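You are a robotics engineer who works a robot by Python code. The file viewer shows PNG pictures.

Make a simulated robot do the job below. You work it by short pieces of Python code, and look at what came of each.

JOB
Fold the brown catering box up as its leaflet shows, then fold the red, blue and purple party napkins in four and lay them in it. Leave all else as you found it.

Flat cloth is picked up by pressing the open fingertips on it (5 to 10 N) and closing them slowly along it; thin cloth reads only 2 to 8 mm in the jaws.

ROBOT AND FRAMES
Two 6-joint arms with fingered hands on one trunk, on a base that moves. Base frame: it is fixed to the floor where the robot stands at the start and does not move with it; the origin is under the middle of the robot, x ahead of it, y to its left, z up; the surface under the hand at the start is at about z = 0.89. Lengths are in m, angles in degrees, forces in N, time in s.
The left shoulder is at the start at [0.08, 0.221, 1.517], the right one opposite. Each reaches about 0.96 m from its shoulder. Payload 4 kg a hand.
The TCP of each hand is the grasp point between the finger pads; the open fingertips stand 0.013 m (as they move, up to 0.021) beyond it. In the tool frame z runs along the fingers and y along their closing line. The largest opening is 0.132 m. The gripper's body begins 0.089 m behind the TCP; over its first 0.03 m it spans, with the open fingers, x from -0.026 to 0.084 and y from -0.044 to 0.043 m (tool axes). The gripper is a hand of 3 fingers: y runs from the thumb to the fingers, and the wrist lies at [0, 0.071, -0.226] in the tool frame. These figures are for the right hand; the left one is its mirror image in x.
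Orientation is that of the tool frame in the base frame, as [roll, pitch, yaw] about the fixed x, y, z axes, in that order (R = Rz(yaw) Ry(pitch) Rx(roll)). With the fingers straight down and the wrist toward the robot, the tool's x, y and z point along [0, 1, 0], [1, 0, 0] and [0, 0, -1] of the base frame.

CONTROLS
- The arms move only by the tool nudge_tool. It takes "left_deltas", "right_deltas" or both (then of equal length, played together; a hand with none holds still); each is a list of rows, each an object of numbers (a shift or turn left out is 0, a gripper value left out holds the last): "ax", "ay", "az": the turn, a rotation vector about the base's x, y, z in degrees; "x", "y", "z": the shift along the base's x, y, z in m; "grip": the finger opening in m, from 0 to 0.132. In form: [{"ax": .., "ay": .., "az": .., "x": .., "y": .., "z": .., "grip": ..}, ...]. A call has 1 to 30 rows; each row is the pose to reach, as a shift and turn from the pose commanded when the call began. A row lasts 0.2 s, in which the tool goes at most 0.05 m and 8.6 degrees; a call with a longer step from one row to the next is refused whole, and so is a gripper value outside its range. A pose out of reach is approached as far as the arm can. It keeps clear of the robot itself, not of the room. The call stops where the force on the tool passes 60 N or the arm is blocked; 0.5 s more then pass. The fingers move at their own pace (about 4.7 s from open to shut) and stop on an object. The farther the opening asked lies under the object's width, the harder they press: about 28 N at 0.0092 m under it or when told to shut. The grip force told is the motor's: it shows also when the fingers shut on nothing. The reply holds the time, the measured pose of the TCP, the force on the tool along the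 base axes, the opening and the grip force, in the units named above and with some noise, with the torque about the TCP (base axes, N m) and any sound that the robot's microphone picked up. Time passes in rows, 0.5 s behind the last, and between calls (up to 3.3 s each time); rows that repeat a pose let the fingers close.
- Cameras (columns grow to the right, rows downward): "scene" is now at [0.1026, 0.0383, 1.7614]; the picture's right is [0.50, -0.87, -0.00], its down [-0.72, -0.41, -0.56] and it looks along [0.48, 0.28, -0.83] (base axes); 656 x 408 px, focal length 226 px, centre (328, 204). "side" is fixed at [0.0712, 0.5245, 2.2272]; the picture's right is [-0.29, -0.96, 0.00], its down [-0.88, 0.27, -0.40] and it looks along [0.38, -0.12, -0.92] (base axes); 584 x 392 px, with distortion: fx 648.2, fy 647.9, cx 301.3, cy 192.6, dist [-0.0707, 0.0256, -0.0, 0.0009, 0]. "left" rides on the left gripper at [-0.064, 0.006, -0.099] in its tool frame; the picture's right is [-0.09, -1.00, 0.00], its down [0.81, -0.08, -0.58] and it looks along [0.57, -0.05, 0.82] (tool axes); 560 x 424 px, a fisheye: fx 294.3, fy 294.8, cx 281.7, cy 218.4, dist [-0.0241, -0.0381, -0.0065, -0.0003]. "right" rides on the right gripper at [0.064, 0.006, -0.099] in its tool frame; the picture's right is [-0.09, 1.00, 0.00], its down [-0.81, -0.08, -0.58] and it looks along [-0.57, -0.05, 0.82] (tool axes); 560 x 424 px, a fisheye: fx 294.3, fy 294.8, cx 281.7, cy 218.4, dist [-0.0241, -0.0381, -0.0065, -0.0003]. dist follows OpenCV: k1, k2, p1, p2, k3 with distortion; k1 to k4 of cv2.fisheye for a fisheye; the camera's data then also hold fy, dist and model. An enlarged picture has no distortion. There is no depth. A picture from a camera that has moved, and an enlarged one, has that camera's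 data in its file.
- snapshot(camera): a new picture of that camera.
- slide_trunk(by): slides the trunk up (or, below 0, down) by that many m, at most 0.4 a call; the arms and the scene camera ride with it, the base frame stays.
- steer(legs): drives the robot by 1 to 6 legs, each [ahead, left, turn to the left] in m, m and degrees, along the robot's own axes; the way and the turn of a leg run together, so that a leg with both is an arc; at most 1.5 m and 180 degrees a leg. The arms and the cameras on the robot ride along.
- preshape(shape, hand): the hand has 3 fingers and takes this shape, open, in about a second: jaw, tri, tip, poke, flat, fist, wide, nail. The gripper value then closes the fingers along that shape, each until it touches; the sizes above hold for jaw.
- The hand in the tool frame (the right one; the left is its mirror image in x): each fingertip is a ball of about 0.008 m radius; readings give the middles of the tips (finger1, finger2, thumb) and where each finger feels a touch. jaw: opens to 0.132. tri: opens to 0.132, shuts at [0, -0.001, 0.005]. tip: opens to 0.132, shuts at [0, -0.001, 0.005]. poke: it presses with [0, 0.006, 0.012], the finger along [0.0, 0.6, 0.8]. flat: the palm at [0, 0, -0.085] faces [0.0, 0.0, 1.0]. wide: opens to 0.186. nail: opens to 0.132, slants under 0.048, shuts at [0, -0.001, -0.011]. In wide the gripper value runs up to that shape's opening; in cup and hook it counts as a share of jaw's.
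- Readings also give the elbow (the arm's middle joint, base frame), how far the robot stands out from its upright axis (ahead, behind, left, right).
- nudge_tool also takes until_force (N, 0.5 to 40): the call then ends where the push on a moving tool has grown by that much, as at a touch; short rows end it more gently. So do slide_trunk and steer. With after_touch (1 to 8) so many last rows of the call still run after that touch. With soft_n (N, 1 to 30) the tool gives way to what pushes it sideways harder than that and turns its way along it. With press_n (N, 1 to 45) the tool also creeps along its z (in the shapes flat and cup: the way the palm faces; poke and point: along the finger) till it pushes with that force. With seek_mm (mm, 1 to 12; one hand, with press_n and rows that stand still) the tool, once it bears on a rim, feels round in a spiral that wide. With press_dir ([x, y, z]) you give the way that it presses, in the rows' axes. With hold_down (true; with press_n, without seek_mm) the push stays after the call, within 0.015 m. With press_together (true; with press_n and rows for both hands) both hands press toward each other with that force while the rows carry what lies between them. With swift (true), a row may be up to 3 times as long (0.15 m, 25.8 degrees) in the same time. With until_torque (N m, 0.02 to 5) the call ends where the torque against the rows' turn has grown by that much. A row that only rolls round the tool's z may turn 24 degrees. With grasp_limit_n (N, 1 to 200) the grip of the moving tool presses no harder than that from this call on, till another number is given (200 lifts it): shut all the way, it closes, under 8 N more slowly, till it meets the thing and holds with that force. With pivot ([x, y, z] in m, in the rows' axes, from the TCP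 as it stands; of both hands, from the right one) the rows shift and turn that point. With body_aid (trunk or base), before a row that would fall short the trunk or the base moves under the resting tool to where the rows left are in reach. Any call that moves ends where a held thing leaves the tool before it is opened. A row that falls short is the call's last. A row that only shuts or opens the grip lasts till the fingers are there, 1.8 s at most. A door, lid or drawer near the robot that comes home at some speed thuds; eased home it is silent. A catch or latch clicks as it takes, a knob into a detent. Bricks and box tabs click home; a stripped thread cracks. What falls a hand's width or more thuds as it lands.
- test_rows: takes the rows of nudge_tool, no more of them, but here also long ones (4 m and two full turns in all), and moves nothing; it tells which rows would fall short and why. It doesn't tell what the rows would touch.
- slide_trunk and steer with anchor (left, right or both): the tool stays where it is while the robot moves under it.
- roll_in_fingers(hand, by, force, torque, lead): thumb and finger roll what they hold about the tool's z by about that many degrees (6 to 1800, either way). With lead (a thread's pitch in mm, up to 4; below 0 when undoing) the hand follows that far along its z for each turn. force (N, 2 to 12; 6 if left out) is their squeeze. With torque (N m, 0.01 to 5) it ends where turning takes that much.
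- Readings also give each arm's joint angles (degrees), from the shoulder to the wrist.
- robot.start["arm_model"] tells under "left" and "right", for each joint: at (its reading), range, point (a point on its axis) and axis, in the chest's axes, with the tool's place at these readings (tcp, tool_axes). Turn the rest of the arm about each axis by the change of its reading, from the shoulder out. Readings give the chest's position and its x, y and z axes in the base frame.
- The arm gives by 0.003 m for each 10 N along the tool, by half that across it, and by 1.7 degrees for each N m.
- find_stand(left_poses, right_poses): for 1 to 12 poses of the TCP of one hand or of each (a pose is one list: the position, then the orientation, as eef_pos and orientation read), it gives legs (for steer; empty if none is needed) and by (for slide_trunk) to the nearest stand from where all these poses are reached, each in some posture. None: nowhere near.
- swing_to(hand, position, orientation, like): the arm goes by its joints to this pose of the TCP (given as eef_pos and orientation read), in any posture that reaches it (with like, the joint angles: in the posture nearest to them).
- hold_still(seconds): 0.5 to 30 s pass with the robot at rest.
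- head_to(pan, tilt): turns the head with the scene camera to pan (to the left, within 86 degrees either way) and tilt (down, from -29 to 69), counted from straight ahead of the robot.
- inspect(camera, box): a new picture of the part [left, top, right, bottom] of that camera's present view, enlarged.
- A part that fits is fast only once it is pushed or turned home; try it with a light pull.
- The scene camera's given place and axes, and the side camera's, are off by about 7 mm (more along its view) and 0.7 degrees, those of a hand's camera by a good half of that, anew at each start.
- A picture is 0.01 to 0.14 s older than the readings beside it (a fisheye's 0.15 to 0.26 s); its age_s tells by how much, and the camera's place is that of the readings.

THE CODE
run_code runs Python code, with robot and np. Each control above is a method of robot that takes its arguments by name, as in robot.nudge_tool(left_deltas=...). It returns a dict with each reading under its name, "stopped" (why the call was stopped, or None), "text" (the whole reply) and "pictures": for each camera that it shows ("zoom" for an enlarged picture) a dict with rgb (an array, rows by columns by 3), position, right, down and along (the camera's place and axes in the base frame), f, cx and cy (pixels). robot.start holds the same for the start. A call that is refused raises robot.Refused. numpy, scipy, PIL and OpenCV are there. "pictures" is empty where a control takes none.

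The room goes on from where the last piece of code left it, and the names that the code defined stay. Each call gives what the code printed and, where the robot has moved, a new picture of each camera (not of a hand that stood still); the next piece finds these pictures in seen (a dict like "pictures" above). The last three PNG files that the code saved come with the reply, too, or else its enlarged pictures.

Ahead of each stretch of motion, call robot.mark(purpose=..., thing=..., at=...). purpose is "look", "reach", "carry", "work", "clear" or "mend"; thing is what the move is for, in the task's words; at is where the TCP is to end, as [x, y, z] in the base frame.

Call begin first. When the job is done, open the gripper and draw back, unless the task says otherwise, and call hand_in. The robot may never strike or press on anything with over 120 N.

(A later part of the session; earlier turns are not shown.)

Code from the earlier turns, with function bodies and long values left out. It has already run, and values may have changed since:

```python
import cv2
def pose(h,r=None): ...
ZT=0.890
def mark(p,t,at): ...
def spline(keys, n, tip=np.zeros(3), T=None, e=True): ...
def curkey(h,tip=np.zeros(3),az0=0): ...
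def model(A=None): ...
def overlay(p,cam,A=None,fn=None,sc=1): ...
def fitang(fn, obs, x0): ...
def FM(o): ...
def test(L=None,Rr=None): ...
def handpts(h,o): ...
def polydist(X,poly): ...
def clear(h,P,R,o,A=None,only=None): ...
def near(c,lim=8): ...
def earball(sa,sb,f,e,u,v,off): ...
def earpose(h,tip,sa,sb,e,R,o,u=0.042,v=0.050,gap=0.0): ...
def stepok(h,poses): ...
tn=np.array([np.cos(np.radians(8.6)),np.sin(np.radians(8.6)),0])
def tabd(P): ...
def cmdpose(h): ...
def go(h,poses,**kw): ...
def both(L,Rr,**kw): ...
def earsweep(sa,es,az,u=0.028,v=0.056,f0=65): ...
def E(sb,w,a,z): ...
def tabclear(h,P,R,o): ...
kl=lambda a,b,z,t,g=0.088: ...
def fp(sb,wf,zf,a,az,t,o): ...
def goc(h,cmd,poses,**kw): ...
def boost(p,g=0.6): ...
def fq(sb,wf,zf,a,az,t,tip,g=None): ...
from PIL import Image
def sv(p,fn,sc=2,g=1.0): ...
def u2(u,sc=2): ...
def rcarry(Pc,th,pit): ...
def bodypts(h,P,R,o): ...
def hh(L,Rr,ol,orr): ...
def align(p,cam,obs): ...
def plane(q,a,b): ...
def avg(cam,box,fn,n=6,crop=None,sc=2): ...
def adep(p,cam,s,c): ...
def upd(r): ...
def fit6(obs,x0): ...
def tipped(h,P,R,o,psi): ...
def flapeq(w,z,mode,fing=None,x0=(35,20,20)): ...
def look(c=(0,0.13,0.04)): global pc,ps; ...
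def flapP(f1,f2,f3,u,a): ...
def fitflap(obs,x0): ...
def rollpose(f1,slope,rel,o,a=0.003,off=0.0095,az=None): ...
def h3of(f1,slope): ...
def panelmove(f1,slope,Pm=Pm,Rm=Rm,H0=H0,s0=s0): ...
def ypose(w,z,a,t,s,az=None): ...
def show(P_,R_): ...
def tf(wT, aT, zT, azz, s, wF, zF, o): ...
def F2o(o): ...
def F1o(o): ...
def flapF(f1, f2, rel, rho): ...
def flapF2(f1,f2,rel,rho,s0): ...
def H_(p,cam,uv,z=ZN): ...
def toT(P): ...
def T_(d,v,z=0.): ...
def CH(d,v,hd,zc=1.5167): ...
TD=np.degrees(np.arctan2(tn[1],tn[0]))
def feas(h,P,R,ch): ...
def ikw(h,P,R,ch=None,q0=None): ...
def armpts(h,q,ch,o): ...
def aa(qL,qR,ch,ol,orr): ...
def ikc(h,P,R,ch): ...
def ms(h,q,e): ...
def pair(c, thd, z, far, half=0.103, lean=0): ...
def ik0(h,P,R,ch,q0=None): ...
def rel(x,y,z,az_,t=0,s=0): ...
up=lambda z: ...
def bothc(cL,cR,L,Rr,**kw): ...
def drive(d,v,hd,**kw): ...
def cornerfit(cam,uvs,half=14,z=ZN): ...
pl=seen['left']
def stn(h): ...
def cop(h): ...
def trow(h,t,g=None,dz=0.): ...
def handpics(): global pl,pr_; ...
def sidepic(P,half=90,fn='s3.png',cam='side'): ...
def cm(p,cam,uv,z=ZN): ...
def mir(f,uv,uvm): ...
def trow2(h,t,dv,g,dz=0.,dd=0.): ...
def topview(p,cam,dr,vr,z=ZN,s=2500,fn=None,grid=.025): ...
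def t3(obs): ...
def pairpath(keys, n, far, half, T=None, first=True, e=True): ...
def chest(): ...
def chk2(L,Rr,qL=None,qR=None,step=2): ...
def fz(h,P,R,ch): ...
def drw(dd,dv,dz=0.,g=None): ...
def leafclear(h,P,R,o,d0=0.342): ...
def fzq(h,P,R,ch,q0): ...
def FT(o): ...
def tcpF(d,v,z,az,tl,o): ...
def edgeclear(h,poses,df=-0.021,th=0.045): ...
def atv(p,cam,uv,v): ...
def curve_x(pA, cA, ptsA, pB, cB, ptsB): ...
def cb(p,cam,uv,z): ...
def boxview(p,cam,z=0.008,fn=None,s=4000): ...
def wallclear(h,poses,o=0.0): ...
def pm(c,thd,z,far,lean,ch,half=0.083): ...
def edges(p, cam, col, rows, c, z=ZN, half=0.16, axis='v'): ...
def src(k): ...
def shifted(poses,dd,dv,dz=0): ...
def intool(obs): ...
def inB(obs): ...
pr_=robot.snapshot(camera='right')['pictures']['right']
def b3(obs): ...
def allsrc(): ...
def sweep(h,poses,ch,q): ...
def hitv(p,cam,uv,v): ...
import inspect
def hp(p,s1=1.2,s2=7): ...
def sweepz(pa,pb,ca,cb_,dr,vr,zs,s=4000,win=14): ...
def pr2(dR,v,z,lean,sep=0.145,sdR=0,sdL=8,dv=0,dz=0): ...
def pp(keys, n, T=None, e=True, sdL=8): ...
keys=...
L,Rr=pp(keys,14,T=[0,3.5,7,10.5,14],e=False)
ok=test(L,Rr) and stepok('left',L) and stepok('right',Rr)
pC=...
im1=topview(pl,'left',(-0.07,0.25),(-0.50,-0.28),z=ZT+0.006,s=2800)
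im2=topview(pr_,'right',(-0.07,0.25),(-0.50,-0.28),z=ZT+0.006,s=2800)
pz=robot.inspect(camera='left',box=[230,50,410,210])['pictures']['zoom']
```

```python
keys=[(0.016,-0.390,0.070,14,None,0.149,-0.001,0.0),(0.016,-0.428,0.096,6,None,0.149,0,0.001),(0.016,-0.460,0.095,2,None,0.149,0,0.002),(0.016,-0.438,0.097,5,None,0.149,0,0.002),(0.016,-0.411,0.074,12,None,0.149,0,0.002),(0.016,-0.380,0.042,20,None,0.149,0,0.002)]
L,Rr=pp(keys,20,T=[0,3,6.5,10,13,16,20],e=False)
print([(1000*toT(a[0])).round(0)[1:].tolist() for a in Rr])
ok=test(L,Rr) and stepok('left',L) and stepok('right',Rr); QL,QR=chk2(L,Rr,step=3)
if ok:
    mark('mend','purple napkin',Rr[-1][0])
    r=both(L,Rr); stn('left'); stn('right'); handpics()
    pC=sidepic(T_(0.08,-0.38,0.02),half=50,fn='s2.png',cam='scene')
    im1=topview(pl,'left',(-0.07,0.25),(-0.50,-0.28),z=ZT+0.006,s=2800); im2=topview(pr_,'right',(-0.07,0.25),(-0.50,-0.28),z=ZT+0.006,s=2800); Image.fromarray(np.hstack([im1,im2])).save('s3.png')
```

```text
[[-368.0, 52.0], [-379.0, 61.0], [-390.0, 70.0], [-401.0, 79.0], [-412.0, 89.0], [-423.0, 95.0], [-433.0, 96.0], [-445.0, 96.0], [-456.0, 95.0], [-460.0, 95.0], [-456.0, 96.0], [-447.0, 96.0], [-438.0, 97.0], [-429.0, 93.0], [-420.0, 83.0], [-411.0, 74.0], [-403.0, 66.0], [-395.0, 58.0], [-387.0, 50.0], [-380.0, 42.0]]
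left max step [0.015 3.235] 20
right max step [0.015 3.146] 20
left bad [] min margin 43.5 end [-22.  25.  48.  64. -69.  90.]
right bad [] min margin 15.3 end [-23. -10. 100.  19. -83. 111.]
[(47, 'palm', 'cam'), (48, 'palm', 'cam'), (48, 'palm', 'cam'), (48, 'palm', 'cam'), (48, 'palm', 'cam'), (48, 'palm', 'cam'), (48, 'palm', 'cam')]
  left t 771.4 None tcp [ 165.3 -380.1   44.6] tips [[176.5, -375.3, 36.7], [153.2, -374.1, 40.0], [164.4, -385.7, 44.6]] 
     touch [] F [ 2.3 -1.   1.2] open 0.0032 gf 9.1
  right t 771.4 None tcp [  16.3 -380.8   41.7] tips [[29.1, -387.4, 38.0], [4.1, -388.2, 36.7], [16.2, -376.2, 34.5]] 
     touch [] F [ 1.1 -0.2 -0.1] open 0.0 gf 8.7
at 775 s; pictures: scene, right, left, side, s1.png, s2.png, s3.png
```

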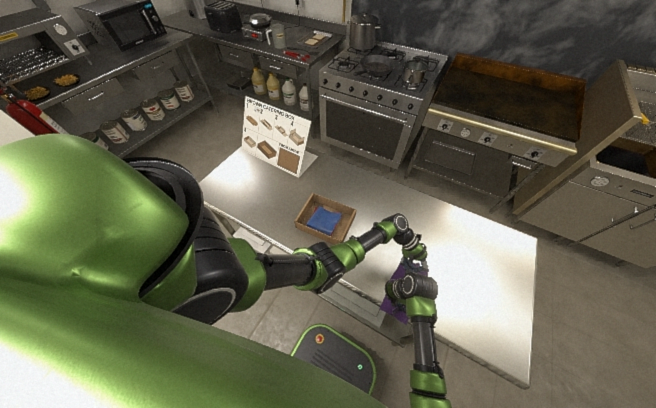

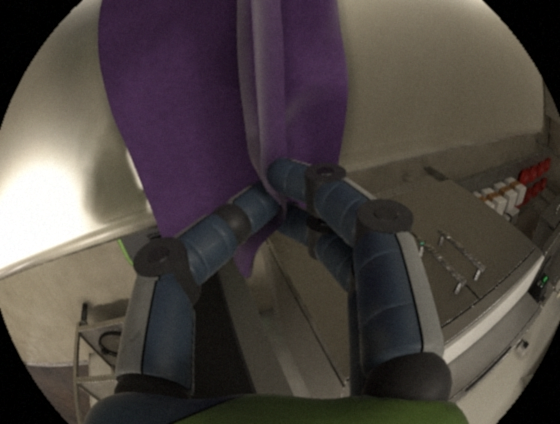

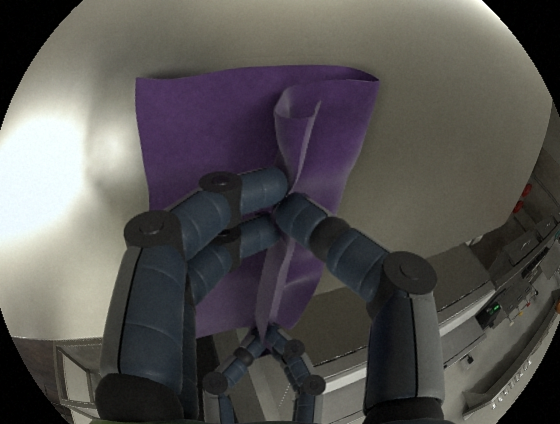

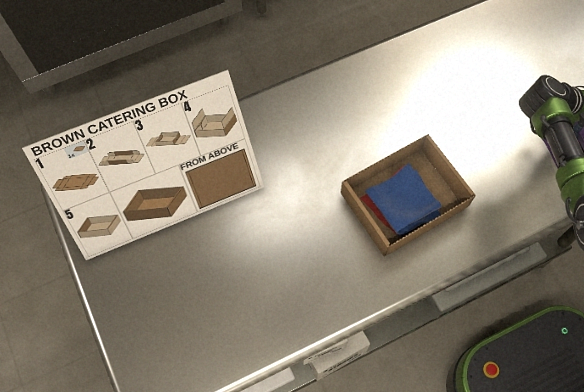

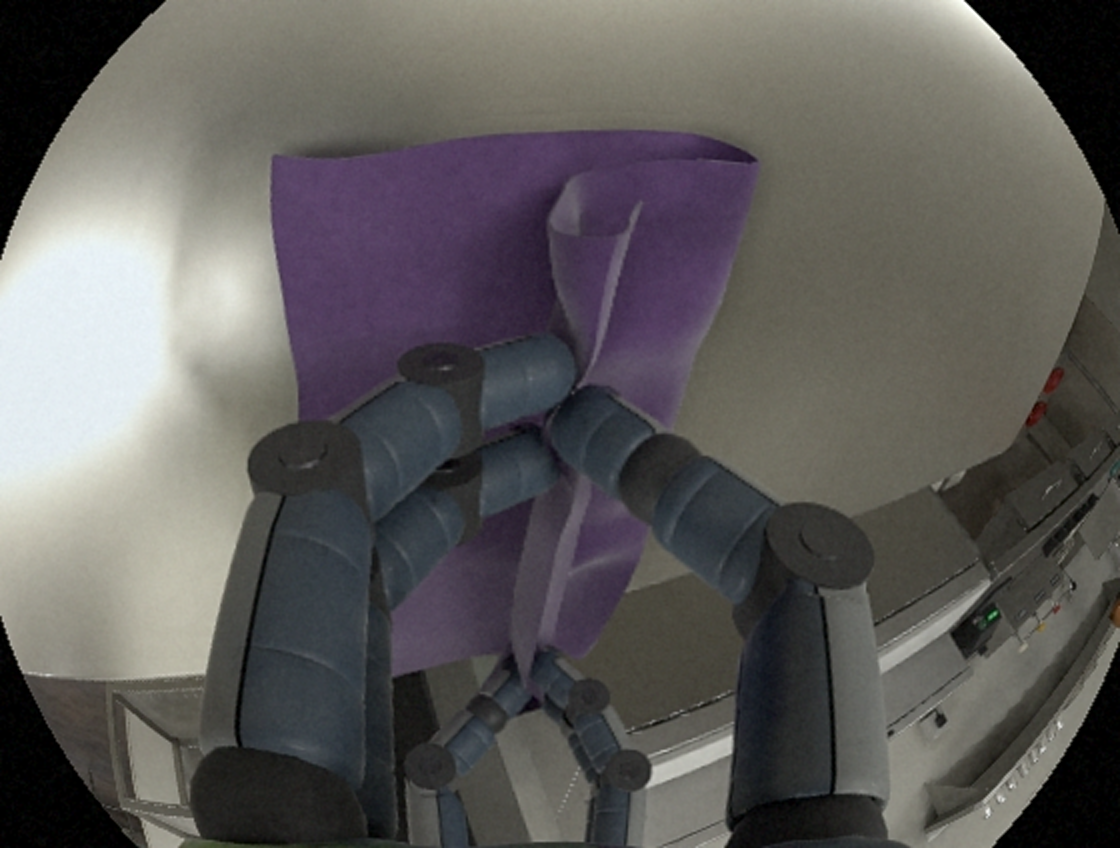

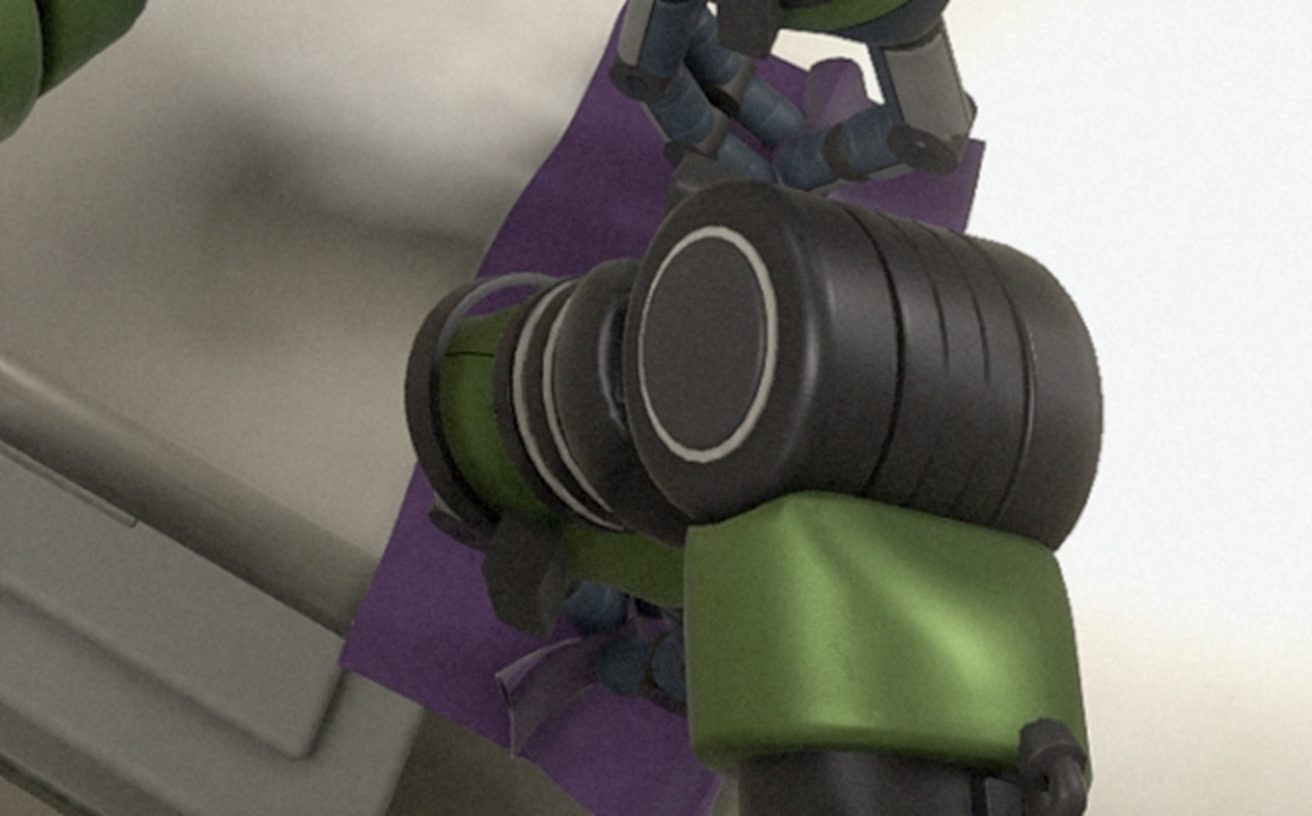

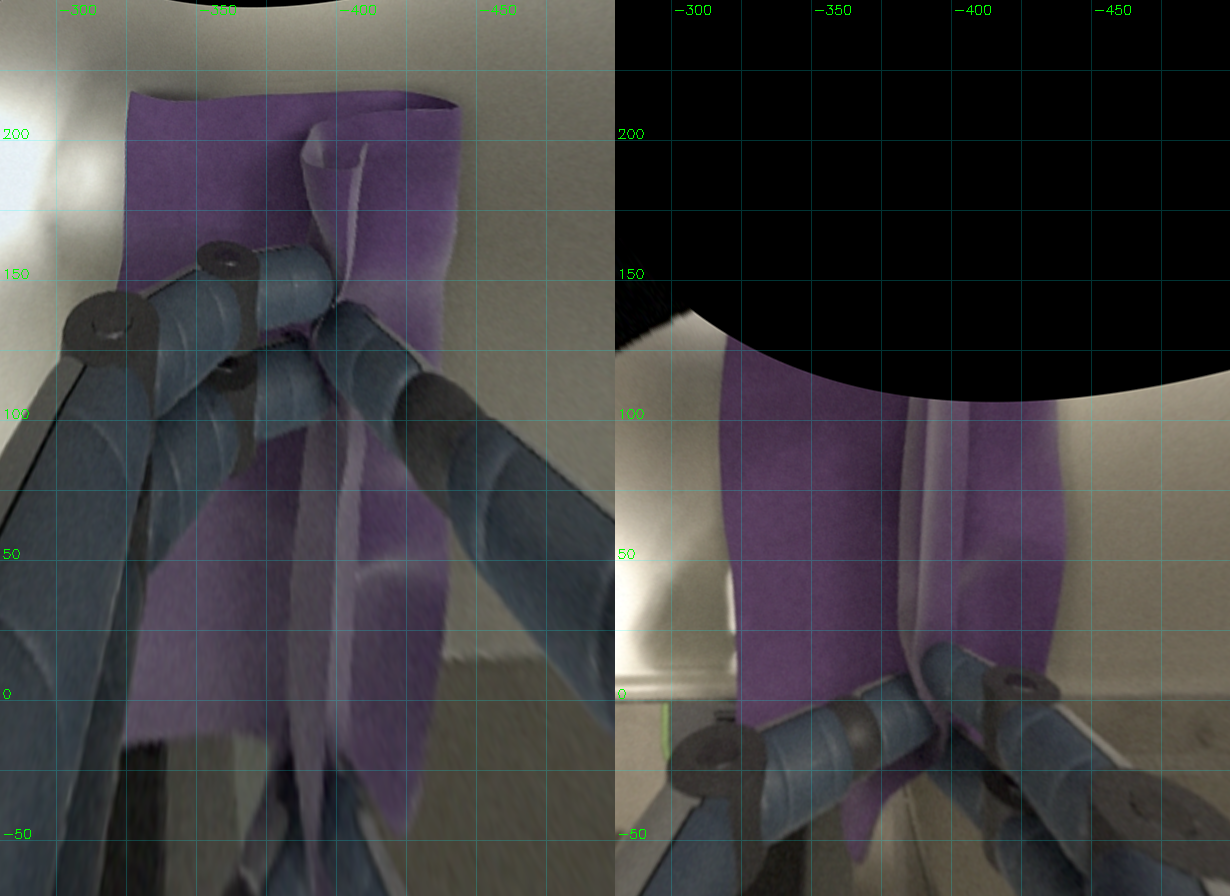

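```python
keys=[(0.016,-0.368,0.029,20,None,0.149,0.003,0.0015),(0.016,-0.357,0.0175,18,None,0.149,0.005,0.001)]
KL=[curkey('left',az0=TD+90)]+[(T_(d+s,v+dv,z+dz),TD+90,ln,8,None) for d,v,z,ln,g,s,dv,dz in keys]
KR=[curkey('right',az0=TD-90)]+[(T_(d,v,z),TD-90,-ln,0,None) for d,v,z,ln,g,s,dv,dz in keys]
L=spline(KL,5,e=False); Rr=spline(KR,5,e=False)
for h,p in (('left',L[-1]),('right',Rr[-1])):
    X,rad,lab=bodypts(h,p[0],p[1],0.0); c=X[:,2]-rad-ZT; i=np.argsort(c)[:5]; print(h,[(lab[j],round(1000*c[j],1)) for j in i])
ok=test(L,Rr) and stepok('left',L) and stepok('right',Rr)
if ok:
    mark('work','purple napkin',Rr[-1][0])
    r=both(L,Rr); stn('left'); stn('right'); handpics()
    im1=topview(pl,'left',(-0.07,0.25),(-0.50,-0.28),z=ZT+0.006,s=2800); im2=topview(pr_,'right',(-0.07,0.25),(-0.50,-0.28),z=ZT+0.006,s=2800); Image.fromarray(np.hstack([im1,im2])).save('s3.png')
```

```text
left [('f10.0', np.float64(1.7)), ('f10.2', np.float64(4.0)), ('f20.0', np.float64(4.9)), ('f10.4', np.float64(6.2)), ('f20.2', np.float64(7.1))]
right [('th0.0', np.float64(2.9)), ('th0.2', np.float64(5.0)), ('th0.4', np.float64(7.0)), ('f10.0', np.float64(7.2)), ('f20.0', np.float64(7.2))]
left max step [0.008 1.184] 5
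right max step [0.007 1.19 ] 5
  left t 779.8 None tcp [ 165.  -351.6   17.8] tips [[176.2, -346.6, 10.0], [152.9, -345.4, 13.5], [164.2, -357.3, 17.6]] 
     touch [] F [ 1.6 -1.   1.3] open 0.0032 gf 9.4
  right t 779.8 None tcp [  15.7 -356.5   18.9] tips [[28.5, -362.9, 15.0], [4.0, -364.5, 14.0], [15.6, -351.6, 11.8]] 
     touch [] F [ 1.2 -0.9  2.8] open 0.0 gf 8.6
at 780 s; pictures: scene, right, left, side, s1.png, s2.png, s3.png
```

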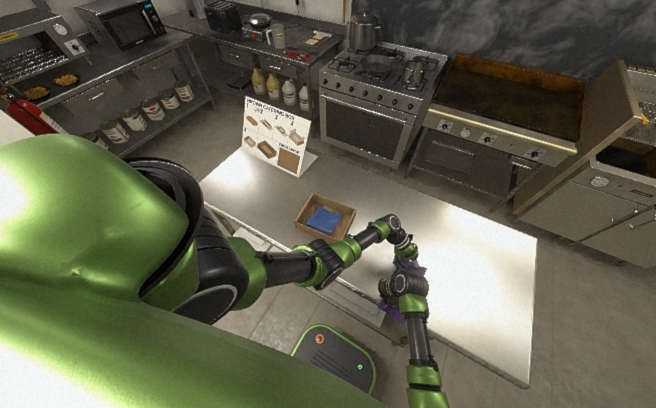

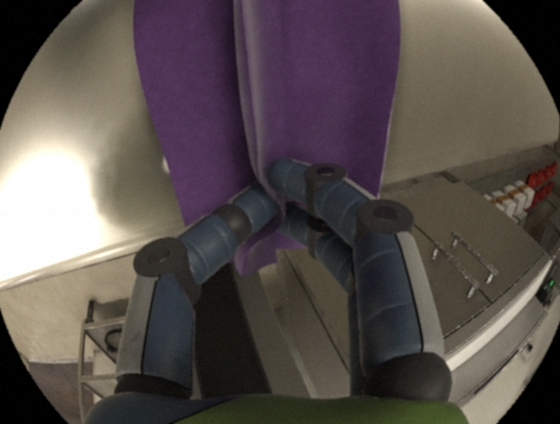

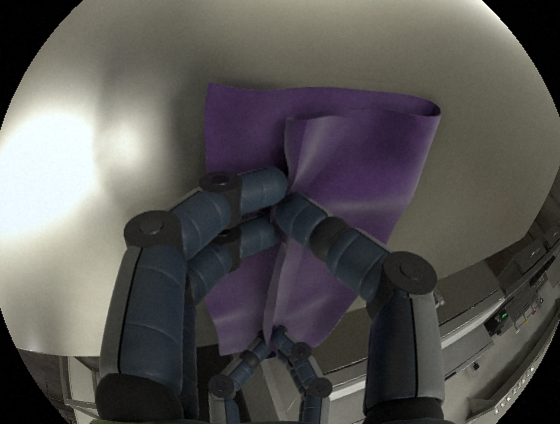

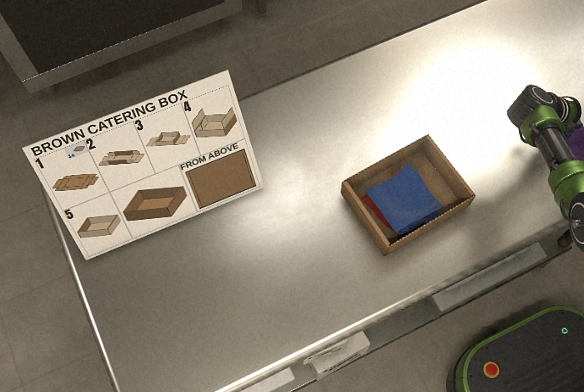

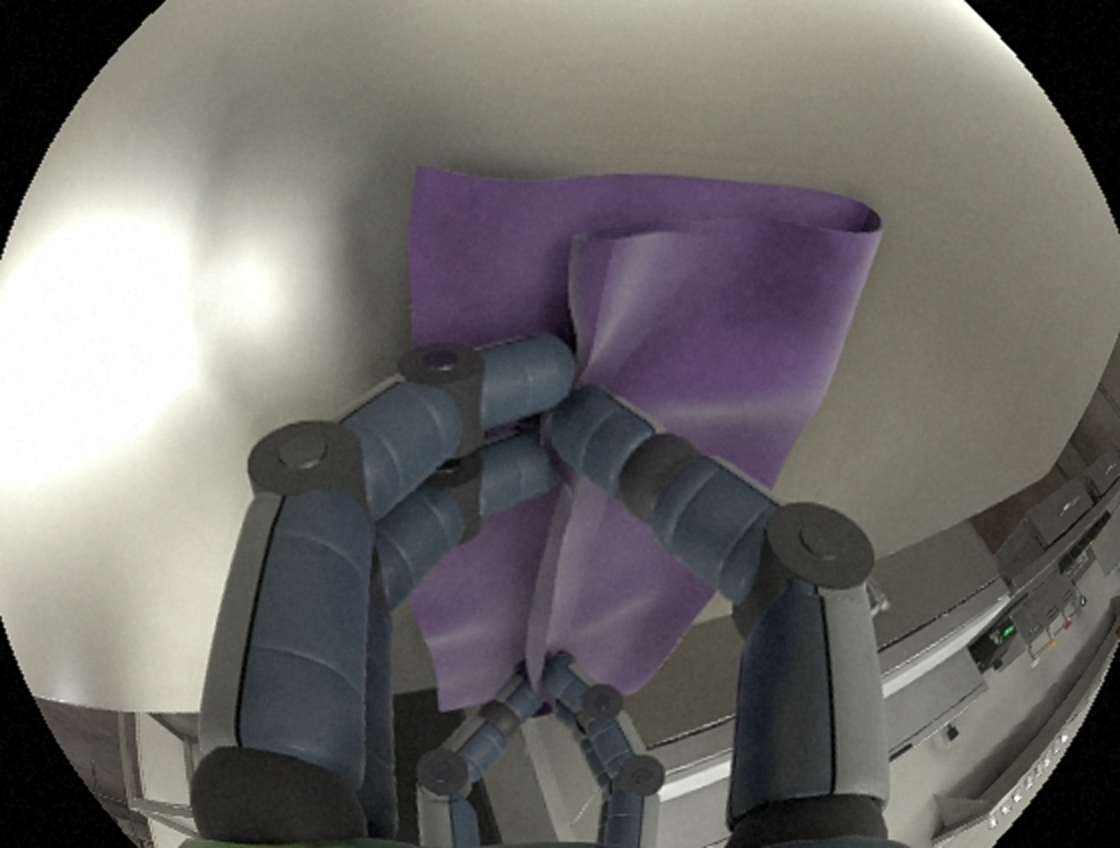

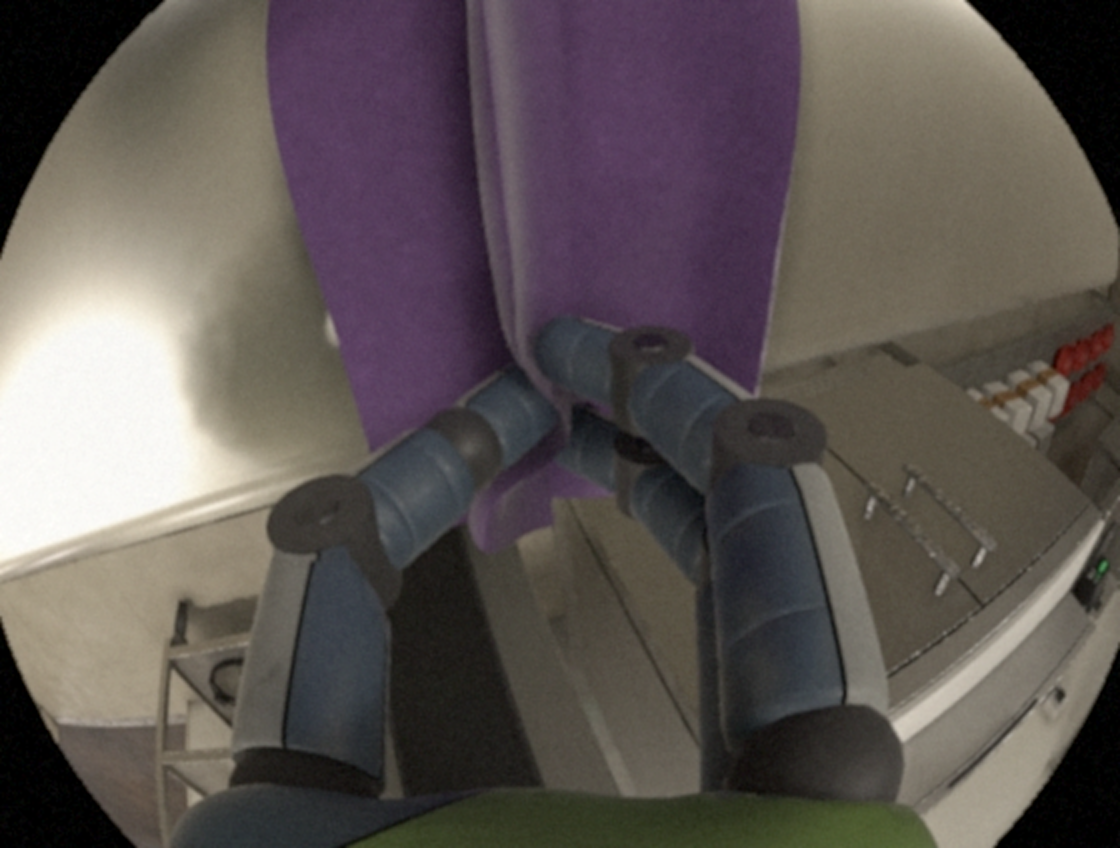

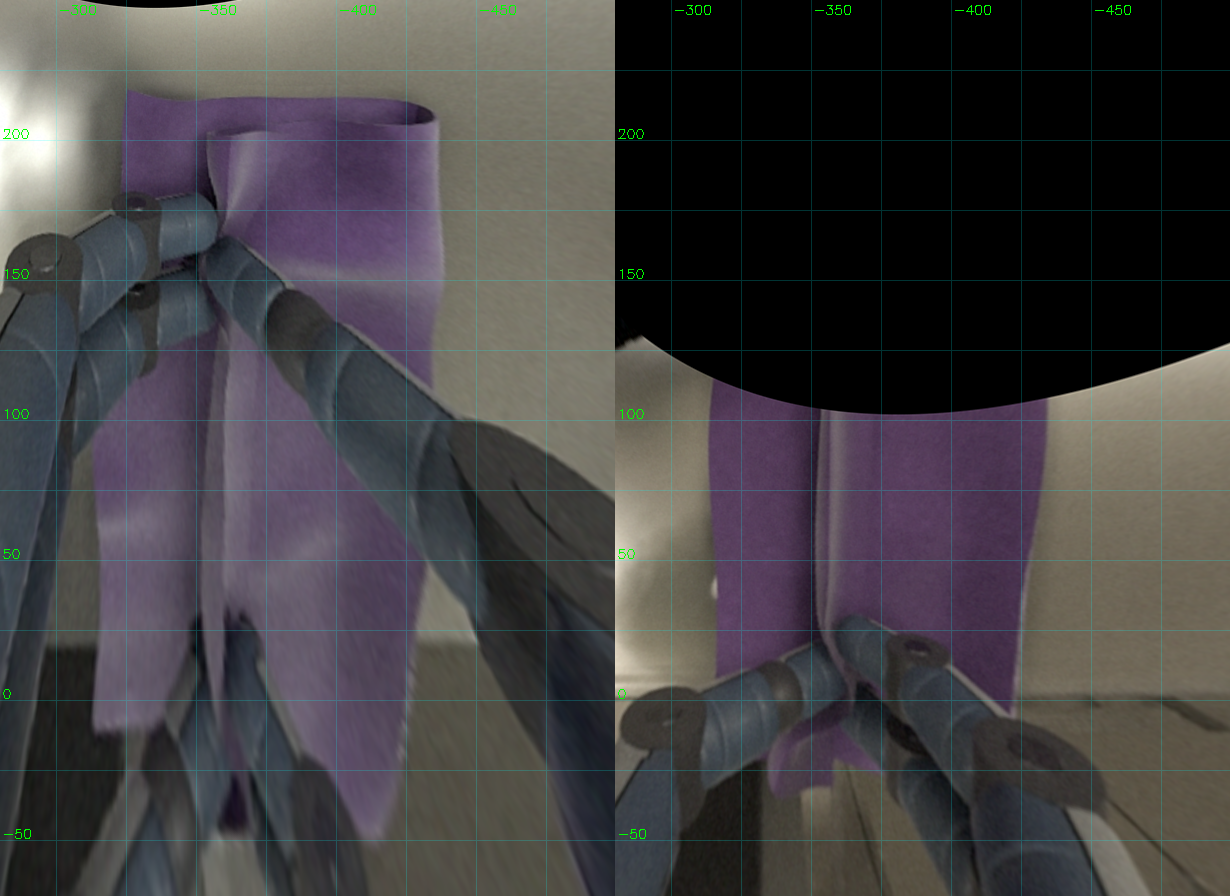

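```python
rows=[drw(x,0,0) for x in (0,0,0,-0.002,-0.005,-0.008,-0.011,-0.013)]
mark('work','purple napkin',pose('right')[0]-0.013*tn)
r=upd(robot.nudge_tool(left_deltas=rows,right_deltas=rows,press_n=4,press_dir=[0,0,-1])); stn('left'); stn('right'); handpics()
im1=topview(pl,'left',(-0.07,0.25),(-0.50,-0.28),z=ZT+0.004,s=2800); im2=topview(pr_,'right',(-0.07,0.25),(-0.50,-0.28),z=ZT+0.004,s=2800); Image.fromarray(np.hstack([im1,im2])).save('s3.png')
```

```text
left t 782.1 None tcp [ 152.6 -351.5   15. ] tips [[163.6, -347.9, 6.8], [140.5, -345.3, 10.6], [151.7, -357.1, 14.8]] 
     touch [] F [ 2.6 -0.3  4.3] open 0.0032 gf 9.1
  right t 782.1 None tcp [   3.3 -356.5   17.3] tips [[16.1, -363.0, 13.4], [-8.8, -363.5, 12.1], [3.2, -351.7, 10.2]] 
     touch [] F [1.8 0.  2.9] open 0.0 gf 8.6
at 782 s; pictures: scene, right, left, side, s1.png, s2.png, s3.png
```

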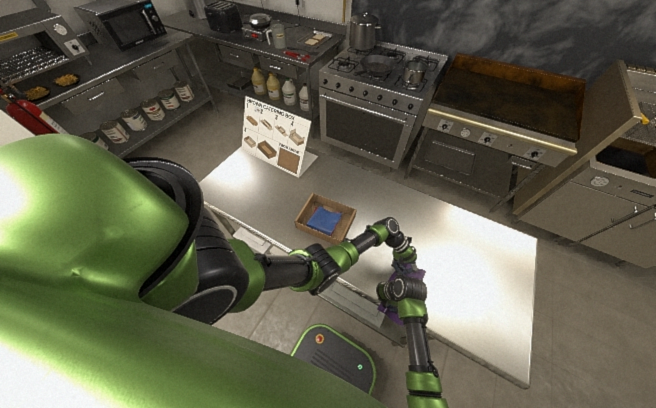

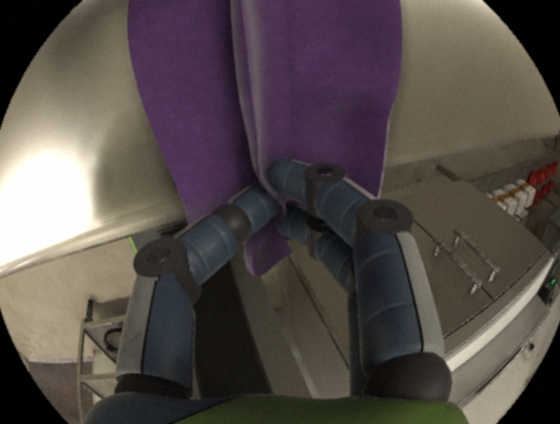

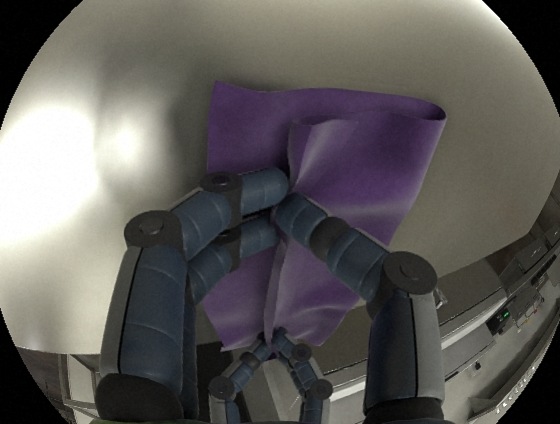

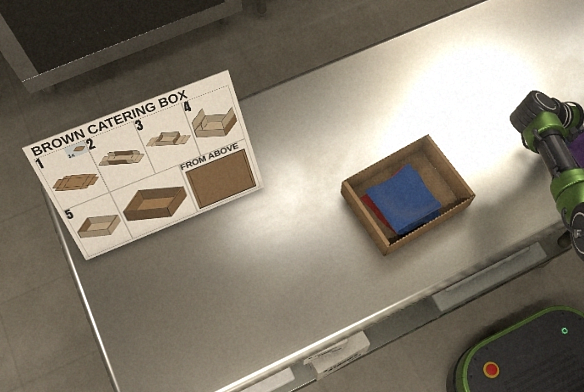

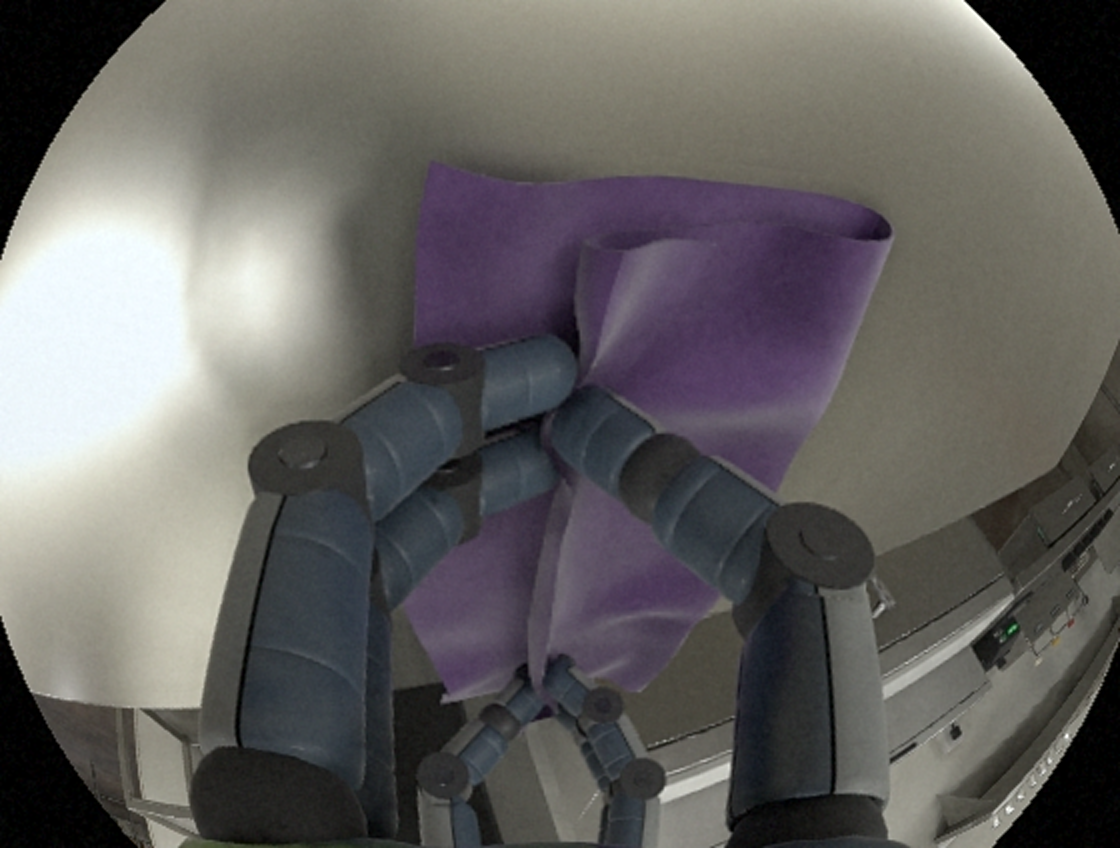

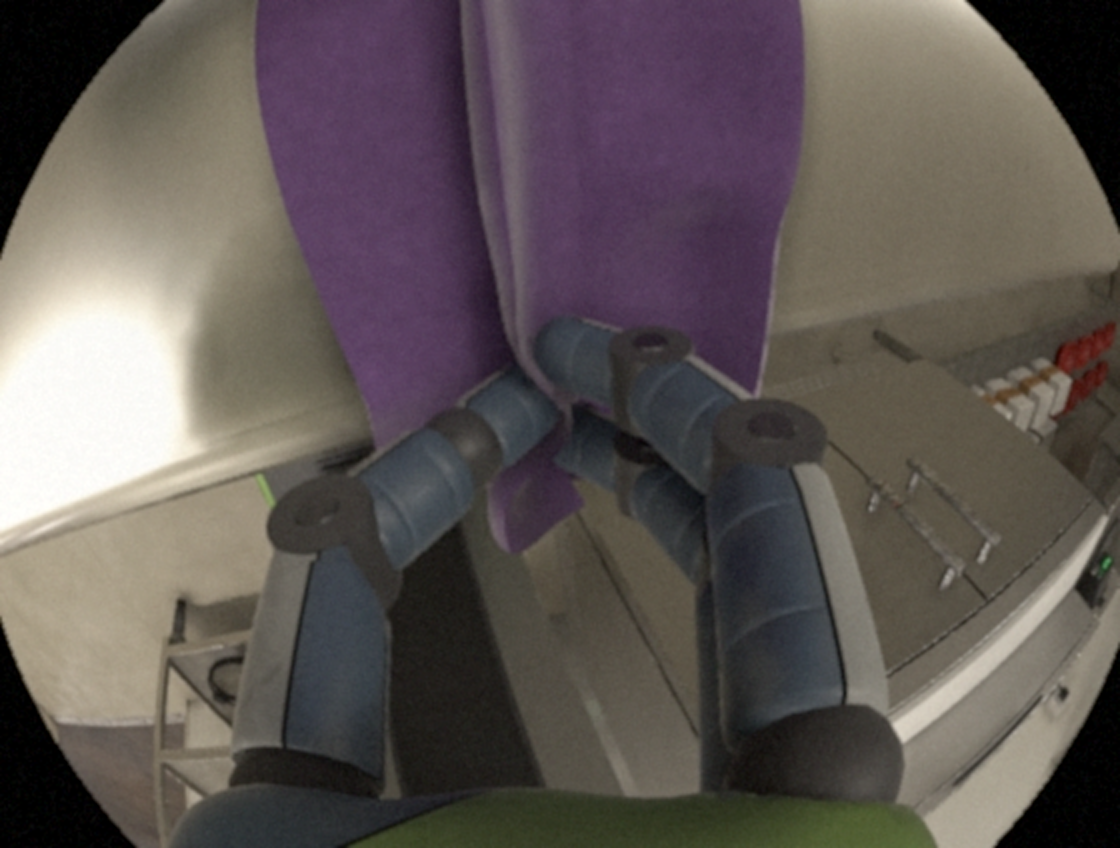

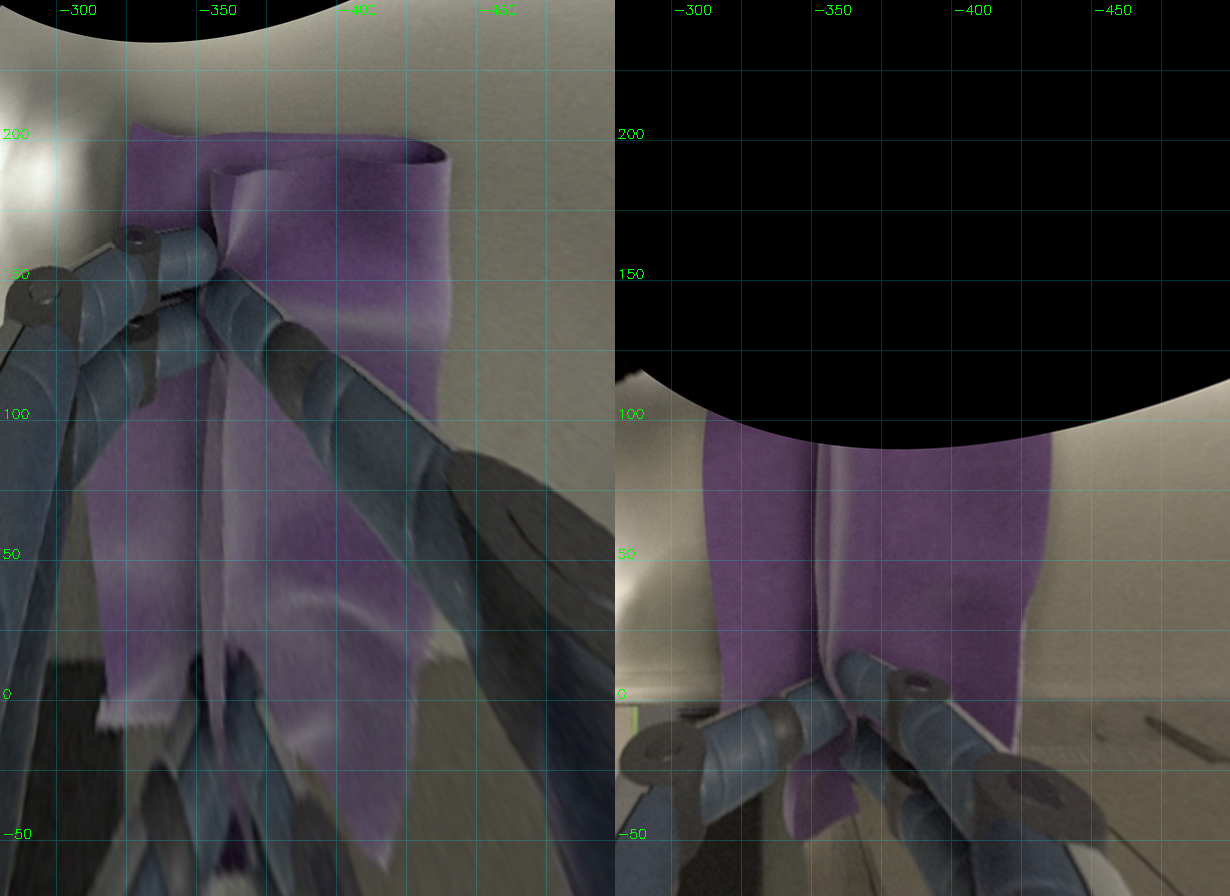

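```python
kL=curkey('left',az0=TD+90); kR=curkey('right',az0=TD-90)
G=[0.008,0.014,0.02,0.026,0.031,0.036]
L=spline([kL,(T_(0.153,-0.348,0.021),TD+90,17,7,None),(T_(0.154,-0.338,0.027),TD+90,15,5,None)],6,T=[0,2,6],e=False)
Rr=spline([kR,(T_(0.0035,-0.353,0.022),TD-90,-17,0,None),(T_(0.004,-0.343,0.027),TD-90,-15,0,None)],6,T=[0,2,6],e=False)
L=[(P,R,g) for (P,R,_),g in zip(L,G)]; Rr=[(P,R,g) for (P,R,_),g in zip(Rr,G)]
for h,PP in (('left',L),('right',Rr)):
    print(h,[round(1000*(bodypts(h,P,R,g)[0][:,2]-bodypts(h,P,R,g)[1]-ZT).min(),1) for P,R,g in PP])
ok=test(L,Rr); chk2(L,Rr,step=1)
if ok:
    mark('clear','purple napkin',Rr[-1][0])
    r=both(L,Rr); stn('left'); stn('right'); handpics()
    im1=topview(pl,'left',(-0.07,0.25),(-0.50,-0.28),z=ZT+0.004,s=2800); im2=topview(pr_,'right',(-0.07,0.25),(-0.50,-0.28),z=ZT+0.004,s=2800); Image.fromarray(np.hstack([im1,im2])).save('s3.png')
```

```text
left [np.float64(0.5), np.float64(2.5), np.float64(3.8), np.float64(5.0), np.float64(6.0), np.float64(6.5)]
right [np.float64(4.2), np.float64(5.6), np.float64(6.5), np.float64(7.3), np.float64(7.9), np.float64(8.2)]
left bad [] min margin 45.5 end [-20.  19.  57.  58. -70.  92.]
right bad [] min margin 37.5 end [-26. -10.  98.  23. -77. 113.]
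[(47, 'palm', 'cam'), (46, 'palm', 'cam'), (45, 'palm', 'cam'), (44, 'palm', 'cam'), (43, 'palm', 'cam'), (42, 'palm', 'cam')]
  left t 783.9 None tcp [ 153.7 -337.9   26. ] tips [[164.8, -314.6, 13.5], [141.0, -313.6, 15.3], [153.5, -365.2, 29.6]] 
     touch [] F [ 2.1 -1.4  1.7] open 0.036 gf 0.1
  right t 783.9 None tcp [   3.3 -343.3   25.9] tips [[15.5, -370.6, 27.0], [-8.4, -369.1, 28.0], [3.0, -317.8, 14.6]] 
     touch [] F [ 0.2 -0.3 -0.6] open 0.0351 gf 0.1
at 784 s; pictures: scene, right, left, side, s1.png, s2.png, s3.png
```

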